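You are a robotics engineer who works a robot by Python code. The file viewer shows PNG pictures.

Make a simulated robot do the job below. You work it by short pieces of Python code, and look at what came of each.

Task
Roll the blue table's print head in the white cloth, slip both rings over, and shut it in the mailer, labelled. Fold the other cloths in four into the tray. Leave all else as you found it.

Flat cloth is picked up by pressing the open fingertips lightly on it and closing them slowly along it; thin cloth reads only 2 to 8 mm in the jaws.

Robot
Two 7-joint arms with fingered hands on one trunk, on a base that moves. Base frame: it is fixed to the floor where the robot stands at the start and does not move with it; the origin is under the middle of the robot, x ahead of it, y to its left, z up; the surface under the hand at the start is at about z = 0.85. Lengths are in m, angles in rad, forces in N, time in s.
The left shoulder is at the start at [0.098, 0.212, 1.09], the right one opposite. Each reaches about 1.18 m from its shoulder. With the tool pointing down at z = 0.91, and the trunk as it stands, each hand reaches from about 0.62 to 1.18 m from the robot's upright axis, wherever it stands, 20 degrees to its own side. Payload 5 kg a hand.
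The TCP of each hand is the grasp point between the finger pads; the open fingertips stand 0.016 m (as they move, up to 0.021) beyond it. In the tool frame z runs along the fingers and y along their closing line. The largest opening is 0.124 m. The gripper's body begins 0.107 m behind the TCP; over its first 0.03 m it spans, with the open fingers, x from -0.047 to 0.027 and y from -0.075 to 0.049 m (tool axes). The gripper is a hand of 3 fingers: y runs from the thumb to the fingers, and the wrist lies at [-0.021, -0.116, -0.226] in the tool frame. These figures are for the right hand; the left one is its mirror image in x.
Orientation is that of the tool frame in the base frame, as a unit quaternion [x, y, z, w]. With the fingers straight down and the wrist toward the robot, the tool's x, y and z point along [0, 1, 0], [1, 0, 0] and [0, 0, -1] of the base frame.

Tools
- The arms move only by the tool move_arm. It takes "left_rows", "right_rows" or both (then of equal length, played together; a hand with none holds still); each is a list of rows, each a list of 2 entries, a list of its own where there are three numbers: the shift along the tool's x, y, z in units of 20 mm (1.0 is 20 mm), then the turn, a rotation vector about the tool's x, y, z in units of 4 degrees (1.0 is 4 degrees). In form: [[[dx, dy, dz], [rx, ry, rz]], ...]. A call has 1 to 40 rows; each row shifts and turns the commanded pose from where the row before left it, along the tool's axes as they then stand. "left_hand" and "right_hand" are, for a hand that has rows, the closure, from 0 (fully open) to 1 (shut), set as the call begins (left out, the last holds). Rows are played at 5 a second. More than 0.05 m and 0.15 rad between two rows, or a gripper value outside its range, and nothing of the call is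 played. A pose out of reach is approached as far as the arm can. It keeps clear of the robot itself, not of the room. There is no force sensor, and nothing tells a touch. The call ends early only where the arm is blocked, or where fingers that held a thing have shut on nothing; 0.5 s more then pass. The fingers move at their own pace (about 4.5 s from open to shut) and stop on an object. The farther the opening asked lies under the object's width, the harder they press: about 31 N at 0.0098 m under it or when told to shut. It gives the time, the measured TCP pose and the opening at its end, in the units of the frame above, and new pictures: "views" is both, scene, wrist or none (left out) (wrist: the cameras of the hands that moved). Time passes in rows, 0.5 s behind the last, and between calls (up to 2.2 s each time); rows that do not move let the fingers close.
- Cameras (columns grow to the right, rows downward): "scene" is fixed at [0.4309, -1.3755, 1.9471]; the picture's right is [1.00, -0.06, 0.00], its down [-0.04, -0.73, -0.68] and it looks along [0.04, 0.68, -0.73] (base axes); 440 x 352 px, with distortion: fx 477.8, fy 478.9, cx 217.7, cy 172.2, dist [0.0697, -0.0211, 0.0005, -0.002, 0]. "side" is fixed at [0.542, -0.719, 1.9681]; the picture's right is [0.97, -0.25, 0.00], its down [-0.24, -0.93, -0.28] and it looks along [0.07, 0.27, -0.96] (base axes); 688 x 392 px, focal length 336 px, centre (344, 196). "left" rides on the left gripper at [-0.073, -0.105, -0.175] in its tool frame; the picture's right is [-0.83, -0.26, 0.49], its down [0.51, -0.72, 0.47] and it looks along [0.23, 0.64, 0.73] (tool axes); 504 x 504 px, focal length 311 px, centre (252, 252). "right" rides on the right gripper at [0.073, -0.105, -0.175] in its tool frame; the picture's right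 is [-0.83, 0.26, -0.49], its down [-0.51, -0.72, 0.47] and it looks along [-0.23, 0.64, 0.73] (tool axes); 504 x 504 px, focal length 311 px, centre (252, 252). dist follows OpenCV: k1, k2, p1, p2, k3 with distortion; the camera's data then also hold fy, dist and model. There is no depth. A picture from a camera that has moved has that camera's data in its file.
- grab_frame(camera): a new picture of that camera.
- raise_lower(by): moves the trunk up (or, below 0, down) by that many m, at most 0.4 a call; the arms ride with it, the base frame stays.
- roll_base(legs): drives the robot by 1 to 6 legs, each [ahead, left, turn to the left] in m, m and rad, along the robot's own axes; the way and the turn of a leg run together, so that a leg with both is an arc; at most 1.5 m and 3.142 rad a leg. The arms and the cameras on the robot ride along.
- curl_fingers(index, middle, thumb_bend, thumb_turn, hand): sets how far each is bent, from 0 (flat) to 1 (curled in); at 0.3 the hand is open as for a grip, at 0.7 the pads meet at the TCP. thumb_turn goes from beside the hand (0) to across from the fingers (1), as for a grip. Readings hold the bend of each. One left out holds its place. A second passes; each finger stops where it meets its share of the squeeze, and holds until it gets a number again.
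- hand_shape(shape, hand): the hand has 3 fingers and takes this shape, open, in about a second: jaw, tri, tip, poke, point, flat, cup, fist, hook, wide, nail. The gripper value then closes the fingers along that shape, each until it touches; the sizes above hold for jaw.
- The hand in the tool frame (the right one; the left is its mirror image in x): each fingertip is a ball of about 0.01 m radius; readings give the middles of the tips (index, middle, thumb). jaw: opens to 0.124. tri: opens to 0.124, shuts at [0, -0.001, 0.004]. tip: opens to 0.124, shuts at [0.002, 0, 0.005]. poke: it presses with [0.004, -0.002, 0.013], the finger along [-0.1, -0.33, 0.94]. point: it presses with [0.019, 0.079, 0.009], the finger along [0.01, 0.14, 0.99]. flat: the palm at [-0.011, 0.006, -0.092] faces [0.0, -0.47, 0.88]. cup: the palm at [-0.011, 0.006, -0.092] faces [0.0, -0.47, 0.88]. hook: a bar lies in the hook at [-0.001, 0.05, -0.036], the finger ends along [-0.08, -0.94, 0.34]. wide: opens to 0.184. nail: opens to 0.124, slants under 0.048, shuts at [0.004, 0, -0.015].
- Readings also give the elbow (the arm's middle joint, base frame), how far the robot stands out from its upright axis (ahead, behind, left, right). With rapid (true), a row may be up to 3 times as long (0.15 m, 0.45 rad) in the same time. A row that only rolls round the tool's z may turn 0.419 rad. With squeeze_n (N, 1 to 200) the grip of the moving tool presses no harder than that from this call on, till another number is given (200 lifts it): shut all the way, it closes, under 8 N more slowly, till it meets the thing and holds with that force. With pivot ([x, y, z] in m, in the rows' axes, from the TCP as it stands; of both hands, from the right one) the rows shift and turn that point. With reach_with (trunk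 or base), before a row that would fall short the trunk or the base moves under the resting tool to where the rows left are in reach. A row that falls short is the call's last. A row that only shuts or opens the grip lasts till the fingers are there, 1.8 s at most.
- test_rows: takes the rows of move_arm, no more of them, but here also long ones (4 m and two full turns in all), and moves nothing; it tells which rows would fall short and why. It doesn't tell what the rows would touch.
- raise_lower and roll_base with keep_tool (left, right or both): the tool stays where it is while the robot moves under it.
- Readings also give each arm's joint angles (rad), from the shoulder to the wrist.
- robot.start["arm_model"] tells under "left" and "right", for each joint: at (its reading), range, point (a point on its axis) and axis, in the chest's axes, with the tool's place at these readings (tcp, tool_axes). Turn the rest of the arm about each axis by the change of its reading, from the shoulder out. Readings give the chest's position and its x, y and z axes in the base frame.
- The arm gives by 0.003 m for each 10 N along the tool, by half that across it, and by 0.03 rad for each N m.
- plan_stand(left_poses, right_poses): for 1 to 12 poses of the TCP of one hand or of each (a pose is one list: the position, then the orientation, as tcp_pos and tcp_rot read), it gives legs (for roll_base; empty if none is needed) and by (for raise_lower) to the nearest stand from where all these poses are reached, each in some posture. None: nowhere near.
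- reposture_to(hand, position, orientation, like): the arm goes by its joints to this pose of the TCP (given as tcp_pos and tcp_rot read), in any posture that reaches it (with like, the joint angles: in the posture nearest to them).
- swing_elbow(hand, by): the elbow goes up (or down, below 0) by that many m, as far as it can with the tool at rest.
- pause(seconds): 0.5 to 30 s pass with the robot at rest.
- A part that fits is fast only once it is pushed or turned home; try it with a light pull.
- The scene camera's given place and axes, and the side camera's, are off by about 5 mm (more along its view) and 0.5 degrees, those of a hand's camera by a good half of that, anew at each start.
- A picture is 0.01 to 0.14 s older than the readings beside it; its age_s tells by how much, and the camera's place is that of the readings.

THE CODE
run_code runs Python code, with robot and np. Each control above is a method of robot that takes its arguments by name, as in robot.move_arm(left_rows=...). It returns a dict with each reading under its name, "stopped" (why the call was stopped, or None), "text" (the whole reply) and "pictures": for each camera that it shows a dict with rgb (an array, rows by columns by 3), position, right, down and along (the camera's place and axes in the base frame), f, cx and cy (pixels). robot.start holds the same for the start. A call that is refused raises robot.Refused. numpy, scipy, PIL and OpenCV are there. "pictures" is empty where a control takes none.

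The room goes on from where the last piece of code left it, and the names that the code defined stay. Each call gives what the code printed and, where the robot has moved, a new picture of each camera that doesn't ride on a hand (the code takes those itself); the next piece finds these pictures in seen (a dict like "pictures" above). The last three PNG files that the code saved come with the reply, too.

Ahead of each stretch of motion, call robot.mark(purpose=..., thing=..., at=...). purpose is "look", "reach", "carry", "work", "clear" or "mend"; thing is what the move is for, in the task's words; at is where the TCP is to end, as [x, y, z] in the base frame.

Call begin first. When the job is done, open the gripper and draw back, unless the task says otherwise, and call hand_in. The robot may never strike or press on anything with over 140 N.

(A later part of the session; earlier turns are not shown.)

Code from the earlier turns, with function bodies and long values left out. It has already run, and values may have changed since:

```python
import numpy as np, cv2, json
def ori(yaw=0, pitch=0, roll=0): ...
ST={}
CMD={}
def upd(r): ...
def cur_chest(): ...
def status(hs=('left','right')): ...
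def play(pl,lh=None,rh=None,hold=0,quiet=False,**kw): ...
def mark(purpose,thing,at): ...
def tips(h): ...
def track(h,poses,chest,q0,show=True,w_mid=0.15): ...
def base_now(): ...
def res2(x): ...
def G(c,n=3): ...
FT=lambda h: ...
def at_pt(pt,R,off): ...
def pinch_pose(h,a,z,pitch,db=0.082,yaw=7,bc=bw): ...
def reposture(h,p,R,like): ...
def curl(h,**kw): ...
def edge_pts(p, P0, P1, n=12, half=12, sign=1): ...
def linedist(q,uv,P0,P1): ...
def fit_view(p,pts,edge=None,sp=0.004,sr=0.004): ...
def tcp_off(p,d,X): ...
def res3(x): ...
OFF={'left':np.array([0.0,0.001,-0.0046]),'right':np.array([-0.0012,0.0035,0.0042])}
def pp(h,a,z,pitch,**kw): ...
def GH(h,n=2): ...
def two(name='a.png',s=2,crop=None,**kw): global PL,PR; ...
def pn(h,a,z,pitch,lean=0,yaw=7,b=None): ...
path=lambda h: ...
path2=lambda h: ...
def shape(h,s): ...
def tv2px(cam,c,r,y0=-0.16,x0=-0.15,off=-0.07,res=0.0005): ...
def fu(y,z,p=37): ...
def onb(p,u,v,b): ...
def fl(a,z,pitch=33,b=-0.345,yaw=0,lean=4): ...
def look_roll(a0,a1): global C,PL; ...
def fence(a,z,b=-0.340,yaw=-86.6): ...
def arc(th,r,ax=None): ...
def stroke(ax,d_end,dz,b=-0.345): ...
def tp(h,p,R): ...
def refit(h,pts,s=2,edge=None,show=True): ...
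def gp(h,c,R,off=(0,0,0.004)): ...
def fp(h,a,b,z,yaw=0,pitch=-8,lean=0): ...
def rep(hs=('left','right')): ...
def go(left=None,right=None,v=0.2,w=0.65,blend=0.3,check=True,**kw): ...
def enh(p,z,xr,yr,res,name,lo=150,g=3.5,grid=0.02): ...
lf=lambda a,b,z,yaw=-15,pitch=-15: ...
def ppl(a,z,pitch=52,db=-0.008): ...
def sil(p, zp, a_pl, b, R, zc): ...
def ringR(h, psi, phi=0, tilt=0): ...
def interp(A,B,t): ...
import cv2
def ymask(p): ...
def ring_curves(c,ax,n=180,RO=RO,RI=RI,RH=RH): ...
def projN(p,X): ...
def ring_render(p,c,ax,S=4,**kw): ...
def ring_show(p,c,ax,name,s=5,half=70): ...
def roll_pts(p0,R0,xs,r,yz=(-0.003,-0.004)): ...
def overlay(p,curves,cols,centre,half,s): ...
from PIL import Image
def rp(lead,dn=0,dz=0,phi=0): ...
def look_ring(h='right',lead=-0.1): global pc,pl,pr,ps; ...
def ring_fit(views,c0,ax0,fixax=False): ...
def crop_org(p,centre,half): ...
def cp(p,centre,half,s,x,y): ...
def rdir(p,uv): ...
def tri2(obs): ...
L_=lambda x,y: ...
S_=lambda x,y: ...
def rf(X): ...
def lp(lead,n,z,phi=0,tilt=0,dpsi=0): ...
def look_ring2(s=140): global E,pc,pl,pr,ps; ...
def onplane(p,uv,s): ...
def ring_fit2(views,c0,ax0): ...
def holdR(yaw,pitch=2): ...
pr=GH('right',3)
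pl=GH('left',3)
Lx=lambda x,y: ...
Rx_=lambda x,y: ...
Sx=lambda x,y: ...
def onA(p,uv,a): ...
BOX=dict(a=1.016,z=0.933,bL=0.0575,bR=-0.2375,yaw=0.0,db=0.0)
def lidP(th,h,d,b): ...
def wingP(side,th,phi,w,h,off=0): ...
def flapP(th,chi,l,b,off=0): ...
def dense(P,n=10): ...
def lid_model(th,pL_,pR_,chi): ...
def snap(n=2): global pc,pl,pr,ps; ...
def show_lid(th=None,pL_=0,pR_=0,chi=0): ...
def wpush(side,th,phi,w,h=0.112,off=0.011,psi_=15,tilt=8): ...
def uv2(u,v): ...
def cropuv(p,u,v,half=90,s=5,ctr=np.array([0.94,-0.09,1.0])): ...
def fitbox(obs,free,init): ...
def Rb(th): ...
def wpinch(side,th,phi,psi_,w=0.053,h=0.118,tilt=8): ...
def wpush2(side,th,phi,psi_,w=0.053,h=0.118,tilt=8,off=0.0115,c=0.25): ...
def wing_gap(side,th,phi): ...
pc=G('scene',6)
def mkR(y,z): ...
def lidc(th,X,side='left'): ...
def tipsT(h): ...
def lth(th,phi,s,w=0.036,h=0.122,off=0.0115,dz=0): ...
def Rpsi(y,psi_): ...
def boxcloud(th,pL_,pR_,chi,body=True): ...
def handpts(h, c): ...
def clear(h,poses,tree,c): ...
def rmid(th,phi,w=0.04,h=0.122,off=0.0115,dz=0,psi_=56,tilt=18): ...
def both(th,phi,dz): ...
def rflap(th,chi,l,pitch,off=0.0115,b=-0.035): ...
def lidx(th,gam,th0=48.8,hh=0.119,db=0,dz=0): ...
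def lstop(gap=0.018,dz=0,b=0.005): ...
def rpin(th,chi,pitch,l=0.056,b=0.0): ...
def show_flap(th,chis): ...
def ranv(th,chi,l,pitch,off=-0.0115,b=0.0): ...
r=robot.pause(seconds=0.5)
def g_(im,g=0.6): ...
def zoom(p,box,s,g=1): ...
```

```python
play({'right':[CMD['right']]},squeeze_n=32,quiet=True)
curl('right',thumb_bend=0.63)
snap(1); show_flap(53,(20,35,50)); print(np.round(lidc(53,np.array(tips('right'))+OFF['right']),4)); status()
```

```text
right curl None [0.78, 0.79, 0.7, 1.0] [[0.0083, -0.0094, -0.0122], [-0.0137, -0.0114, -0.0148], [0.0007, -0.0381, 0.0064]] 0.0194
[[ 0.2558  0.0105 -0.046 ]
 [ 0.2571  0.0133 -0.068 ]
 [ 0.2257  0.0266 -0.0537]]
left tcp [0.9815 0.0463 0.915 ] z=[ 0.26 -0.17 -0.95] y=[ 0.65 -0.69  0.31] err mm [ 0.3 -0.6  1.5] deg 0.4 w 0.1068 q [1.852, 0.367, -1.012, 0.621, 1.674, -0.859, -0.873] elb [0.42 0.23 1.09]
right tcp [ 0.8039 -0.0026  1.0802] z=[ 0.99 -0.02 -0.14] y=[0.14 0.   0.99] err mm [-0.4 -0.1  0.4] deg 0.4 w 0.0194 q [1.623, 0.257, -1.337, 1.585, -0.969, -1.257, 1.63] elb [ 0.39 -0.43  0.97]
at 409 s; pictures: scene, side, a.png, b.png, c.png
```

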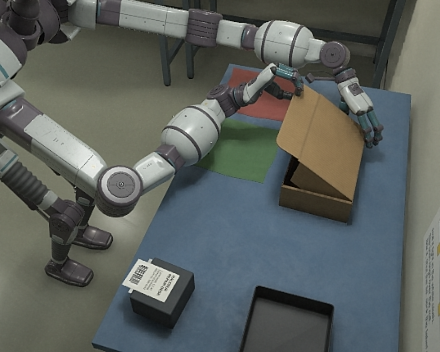

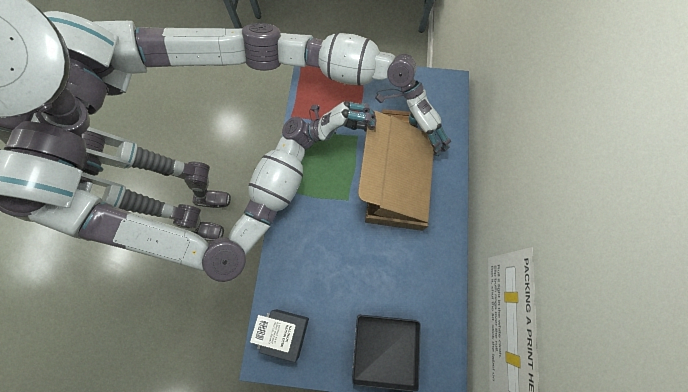

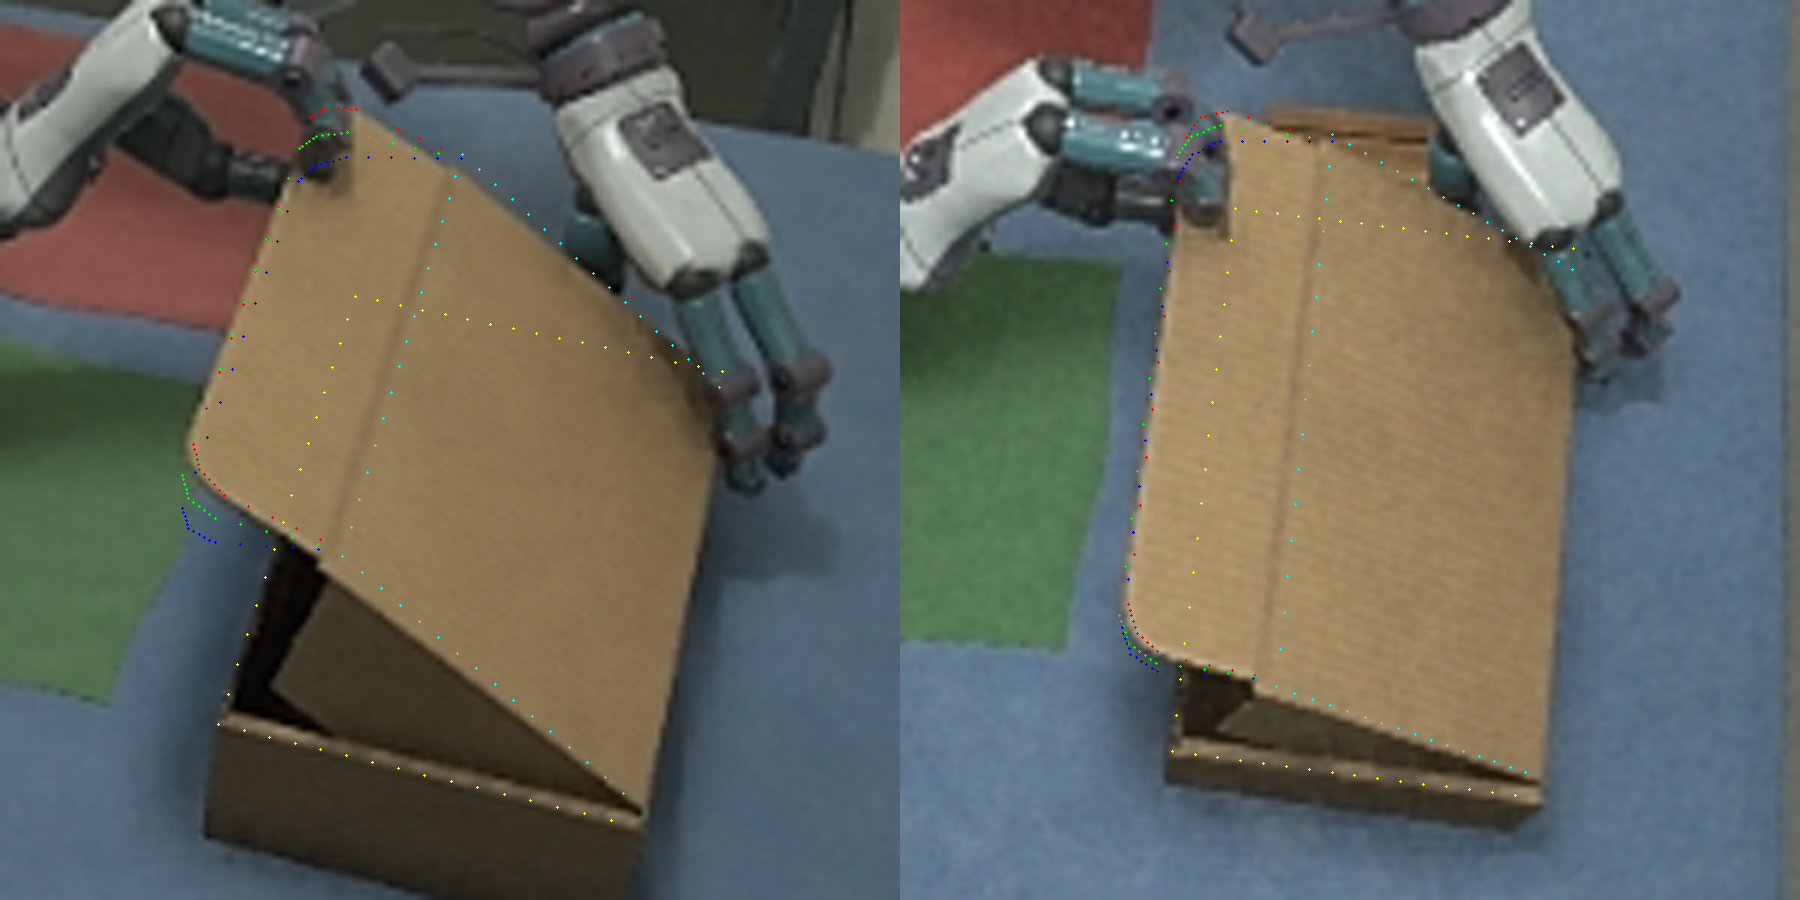

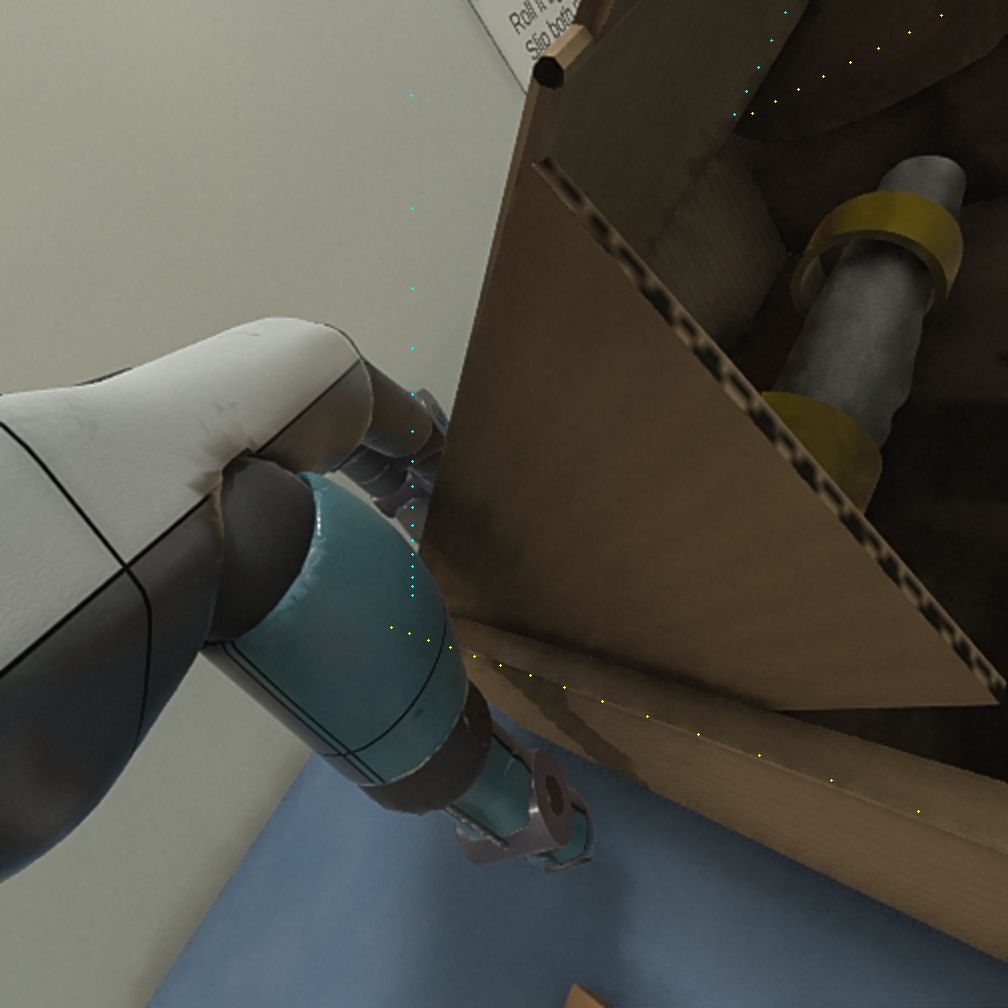

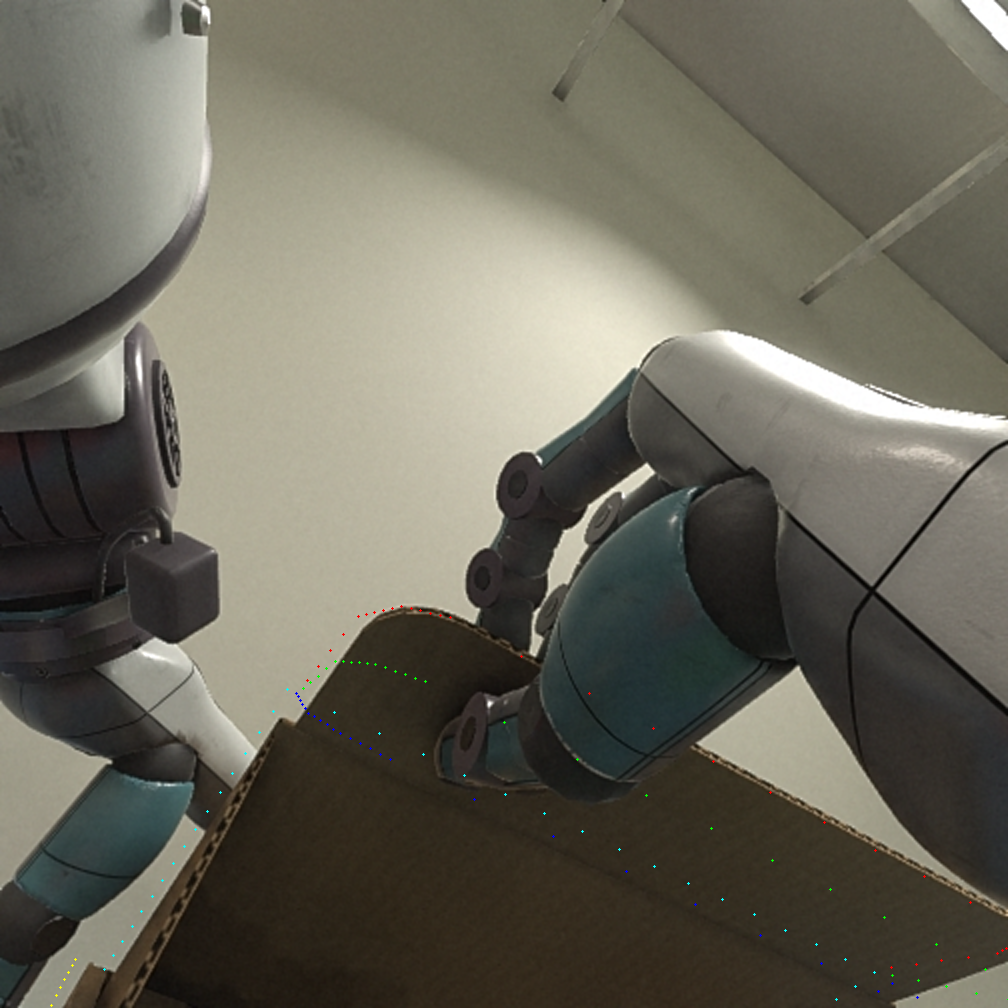

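```python
play({'right':[CMD['right']]},squeeze_n=200,quiet=True)
curl('right',thumb_bend=0.56); curl('right',index=0.805,middle=0.805)
TT=np.array(tipsT('right'))[2]
print(np.round(ranv(56.5,8.5,0.036,82)[0]-CMD['right'][0],4))
snap(1); show_flap(55,(10,20,30))
```

```text
right curl None [0.78, 0.79, 0.52, 1.0] [[0.0083, -0.0094, -0.0122], [-0.0139, -0.0105, -0.0145], [-0.0002, -0.0486, 0.003]] 0.0284
right curl None [0.79, 0.8, 0.52, 1.0] [[0.0065, -0.0118, -0.0149], [-0.014, -0.0113, -0.0206], [-0.0003, -0.0504, 0.0023]] 0.0276
[ 0.0055 -0.0032  0.0071]
at 411 s; pictures: scene, side, a.png, b.png, c.png
```

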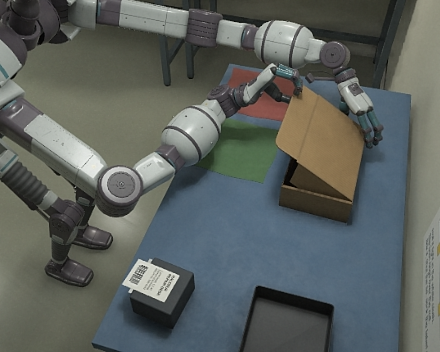

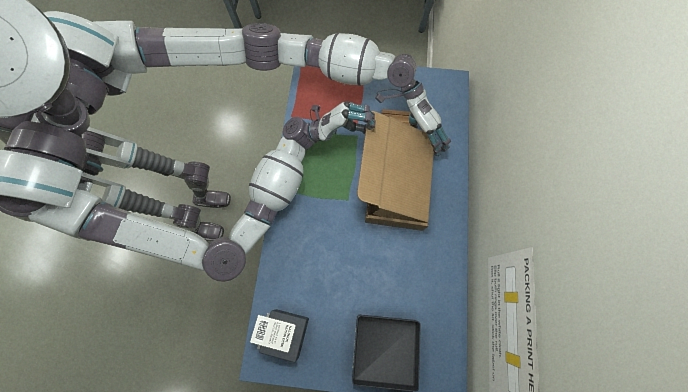

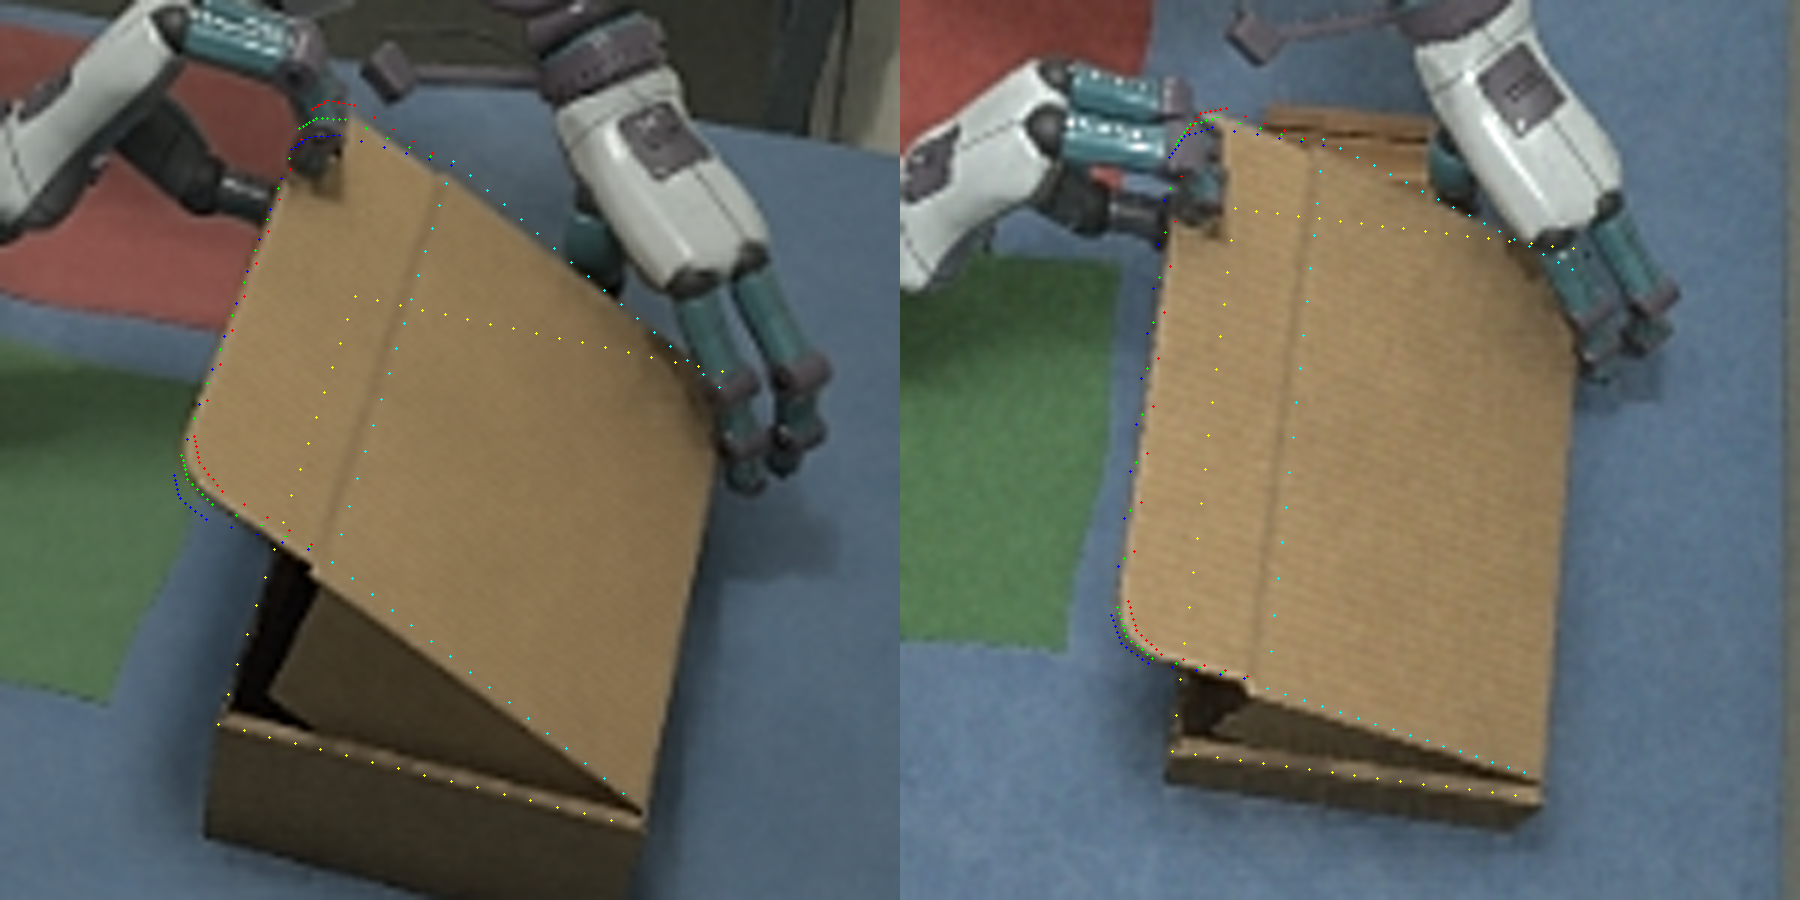

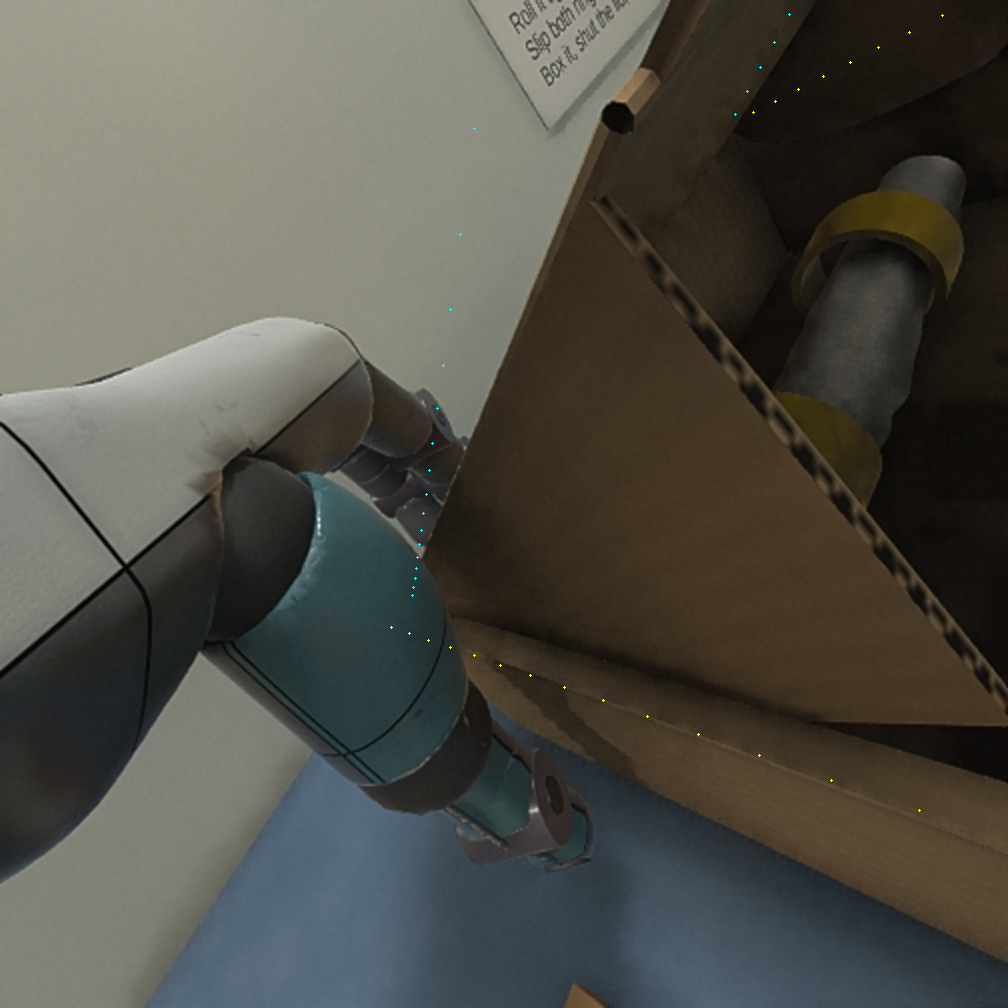

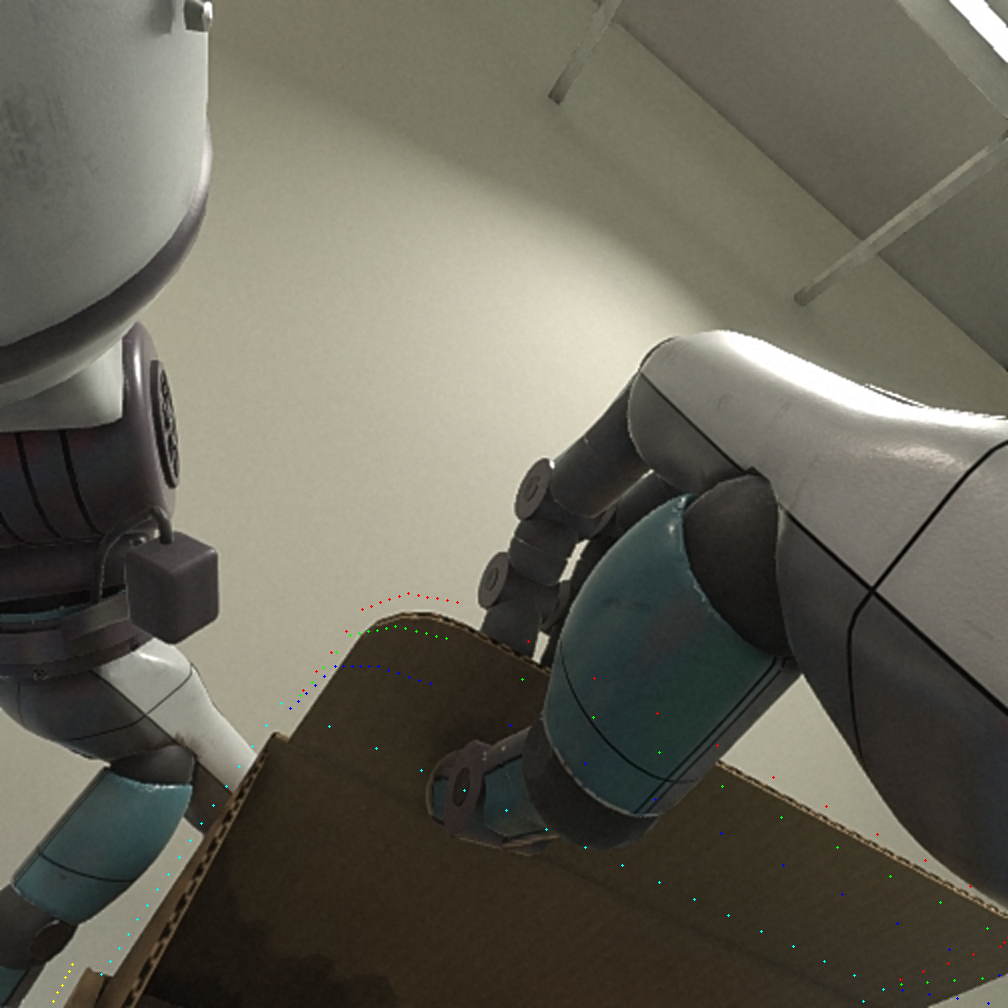

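```python
P=[ranv(55,4,0.030,86,off=-0.017),ranv(49,6,0.029,92,off=-0.0115)]
track('right',P,cur_chest(),q0=ST['right_joint angles'])
mark('work','mailer tuck flap',P[-1][0])
go(right=P,v=0.03,w=0.2)
print(np.round(lidc(49,np.array(tips('right'))+OFF['right']),4))
curl('right',thumb_bend=0.64)
snap(1); show_flap(47,(10,20,30)); print(np.round(lidc(47,np.array(tips('right'))+OFF['right']),4)); status()
```

```text
r [ 0.81 -0.01  1.09] err 0.000 q [ 1.61  0.24 -1.32  1.53 -1.07 -1.24  1.69] marg 0.65 j2 elb [ 0.39 -0.42  0.97] wr [ 0.58 -0.02  0.99]
r [ 0.82 -0.01  1.11] err 0.000 q [ 1.62  0.23 -1.31  1.47 -1.19 -1.22  1.76] marg 0.63 j2 elb [ 0.39 -0.41  0.97] wr [ 0.6  -0.02  0.99]
rows 8 t 413.3
right tcp [ 0.8232 -0.0057  1.1091] z=[ 1.   -0.02  0.03] y=[-0.03  0.    1.  ] err mm [ 0.   0.5 -0.1] deg 0.6 w 0.029 q [1.656, 0.236, -1.367, 1.47, -1.145, -1.258, 1.777] elb [ 0.4  -0.42  0.99]
[[ 0.2565 -0.0006 -0.0491]
 [ 0.2605 -0.0004 -0.0713]
 [ 0.2175  0.0142 -0.0586]]
right curl None [0.8, 0.8, 0.53, 1.0] [[0.0077, -0.013, -0.0157], [-0.0128, -0.0107, -0.0194], [0.0002, -0.0465, 0.0039]] 0.0252
[[ 0.2552  0.0088 -0.0503]
 [ 0.2594  0.0097 -0.0709]
 [ 0.2178  0.0192 -0.0578]]
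left tcp [0.982  0.0461 0.9146] z=[ 0.26 -0.17 -0.95] y=[ 0.65 -0.69  0.3 ] err mm [ 0.9 -0.8  1.1] deg 0.3 w 0.1068 q [1.852, 0.365, -1.012, 0.62, 1.676, -0.859, -0.874] elb [0.42 0.23 1.09]
right tcp [ 0.8238 -0.007   1.1079] z=[ 1.   -0.02  0.02] y=[-0.02 -0.    1.  ] err mm [ 0.6 -0.8 -1.3] deg 0.9 w 0.0252 q [1.655, 0.237, -1.365, 1.475, -1.136, -1.255, 1.773] elb [ 0.4  -0.42  0.98]
at 414 s; pictures: scene, side, a.png, b.png, c.png
```

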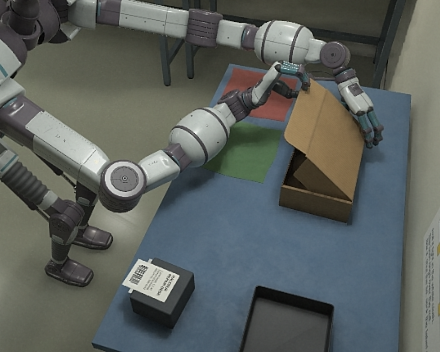

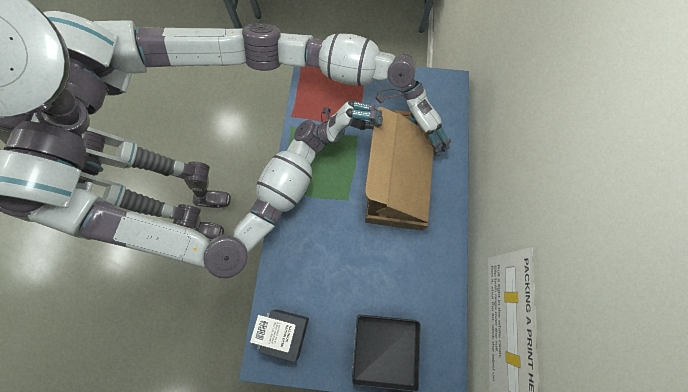

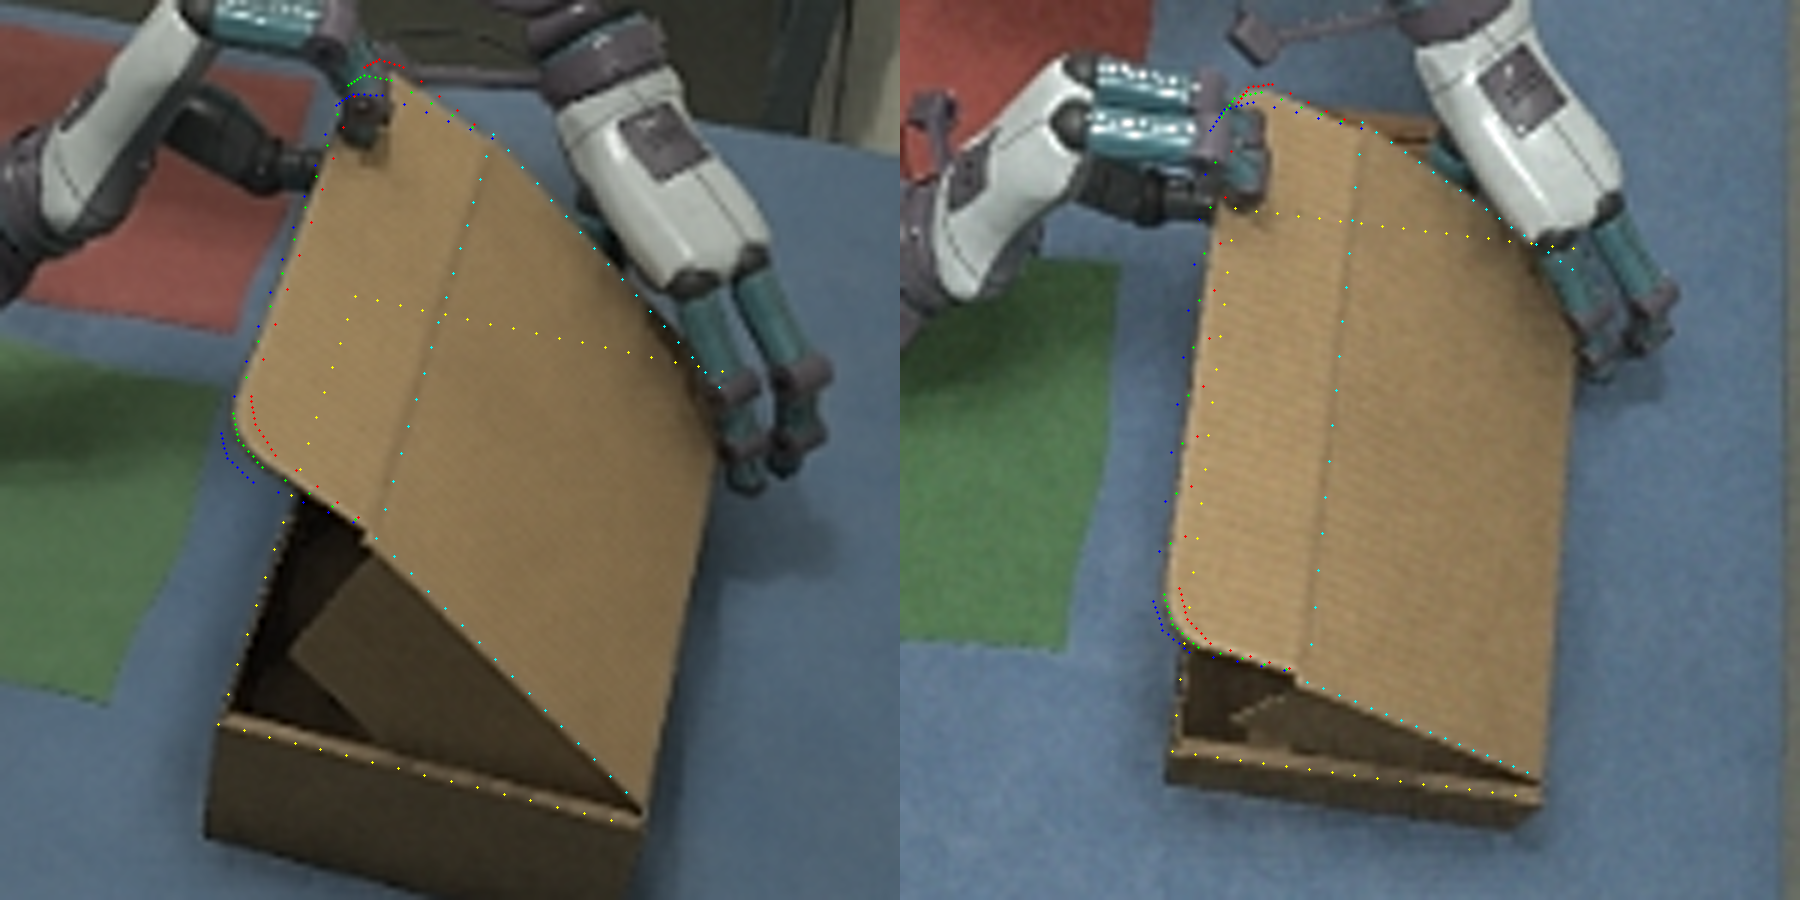

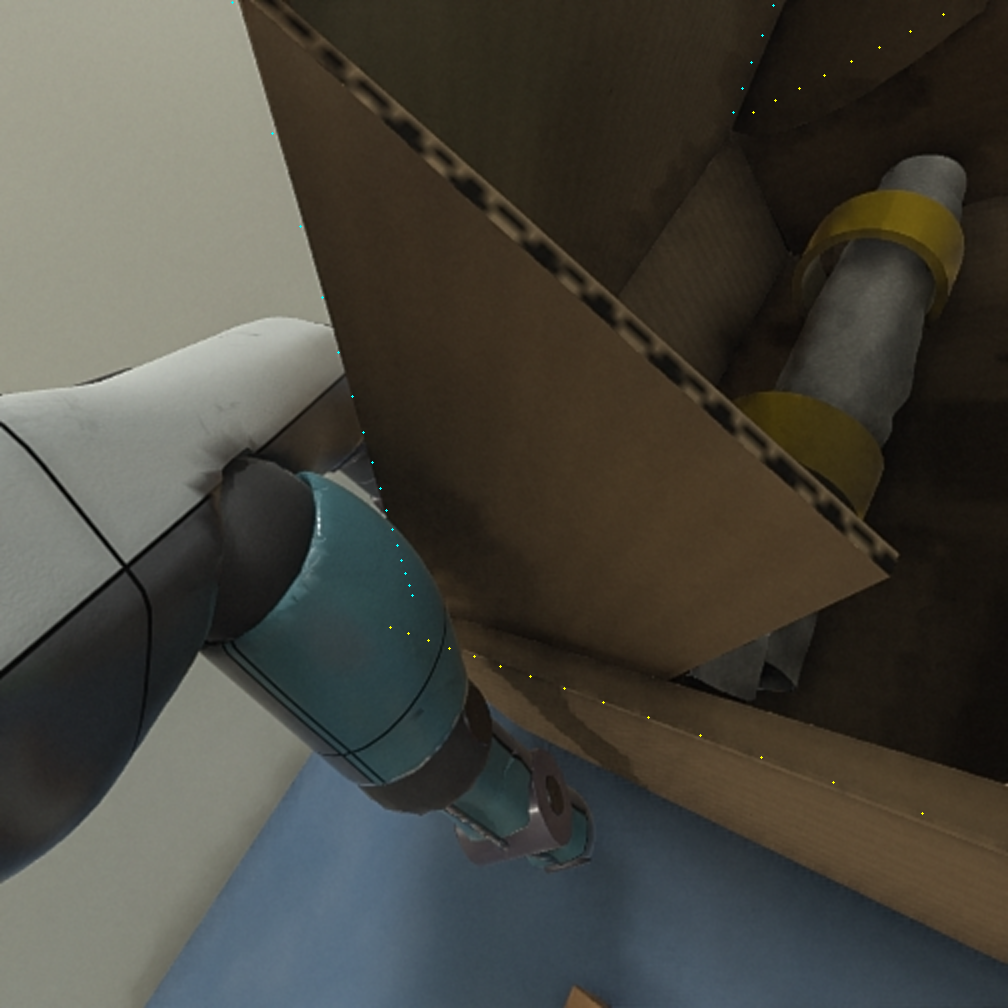

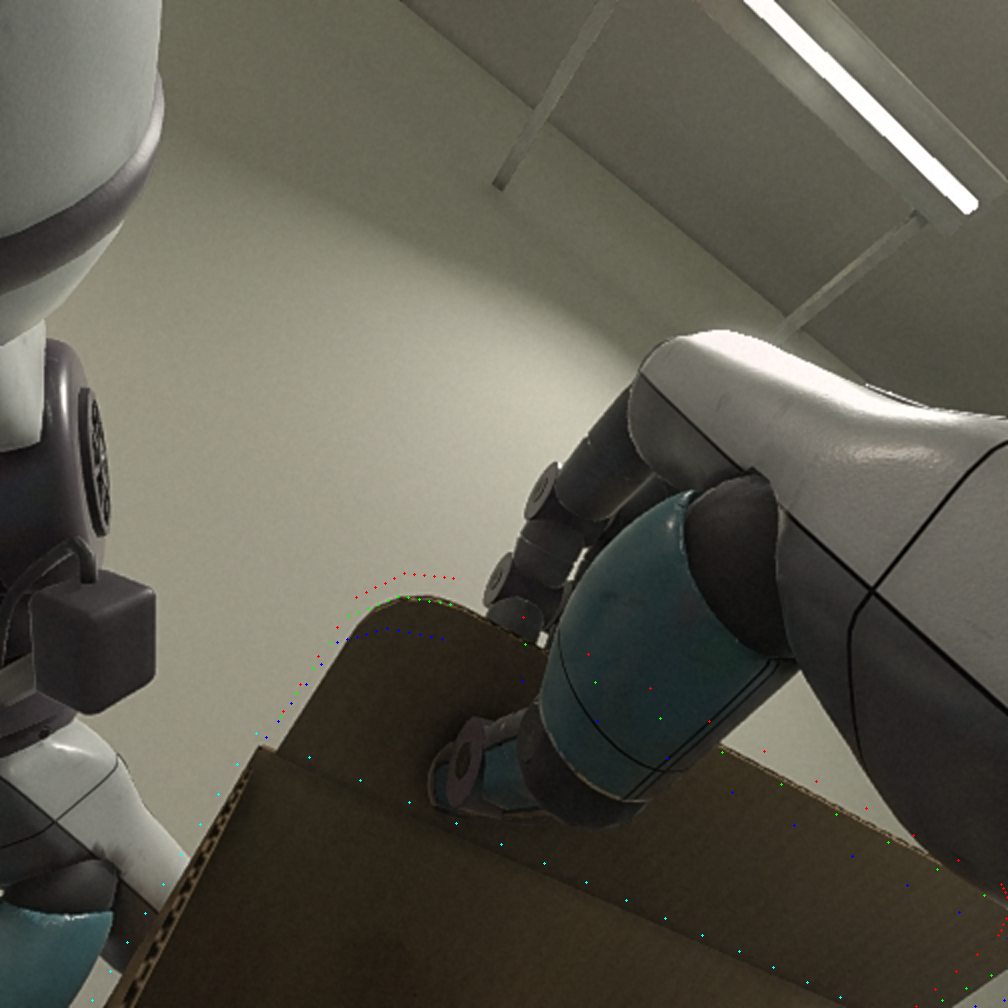

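```python
FF=np.array(tipsT('right'))[:2].mean(0)
def rfk(th,chi,l,pitch,off=0.0115,b=-0.006): return gp('right',flapP(th,chi,l,b,off),ori(BOX['yaw'],pitch,0),FF)
print(np.round(rfk(47.5,17,0.0675,92)[0]-CMD['right'][0],4))
P=[rfk(45,30,0.066,97),rfk(44,45,0.064,98)]
track('right',P,cur_chest(),q0=ST['right_joint angles'])
mark('work','mailer tuck flap',P[-1][0])
go(right=P,v=0.02,w=0.15)
print(ST['right_bend'],tipsT('right'))
snap(1); show_flap(44,(25,35,45)); print(np.round(lidc(44,np.array(tips('right'))+OFF['right']),4)); status()
```

```text
[-0.0012 -0.0037 -0.0019]
r [ 0.82 -0.01  1.1 ] err 0.000 q [ 1.63  0.22 -1.37  1.41 -1.28 -1.28  1.86] marg 0.63 j2 elb [ 0.4  -0.41  0.97] wr [ 0.61 -0.03  0.96]
r [ 0.82 -0.01  1.09] err 0.000 q [ 1.6   0.22 -1.35  1.39 -1.34 -1.27  1.88] marg 0.62 j2 elb [ 0.39 -0.41  0.96] wr [ 0.61 -0.03  0.94]
rows 8 t 416.3
right tcp [ 0.8201 -0.0092  1.0914] z=[ 0.99 -0.02  0.13] y=[-0.13  0.    0.99] err mm [-0.7  0.7  0.9] deg 0.6 w 0.0218 q [1.635, 0.223, -1.401, 1.398, -1.29, -1.304, 1.885] elb [ 0.4  -0.41  0.97]
[0.79, 0.79, 0.58, 1.0] [[ 0.0076 -0.0103 -0.0139]
 [-0.0154 -0.0078 -0.0157]
 [-0.0013 -0.0404  0.0048]]
[[ 0.2439  0.0332 -0.0527]
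 [ 0.2469  0.0331 -0.0757]
 [ 0.2085  0.036  -0.0616]]
left tcp [0.9819 0.0462 0.9148] z=[ 0.26 -0.17 -0.95] y=[ 0.66 -0.69  0.3 ] err mm [ 0.7 -0.8  1.3] deg 0.2 w 0.106 q [1.852, 0.363, -1.012, 0.618, 1.674, -0.857, -0.873] elb [0.42 0.22 1.09]
right tcp [ 0.8201 -0.0092  1.0914] z=[ 0.99 -0.02  0.13] y=[-0.13  0.    0.99] err mm [-0.7  0.7  0.9] deg 0.6 w 0.0218 q [1.635, 0.223, -1.401, 1.398, -1.29, -1.304, 1.885] elb [ 0.4  -0.41  0.97]
at 416 s; pictures: scene, side, a.png, b.png, c.png
```

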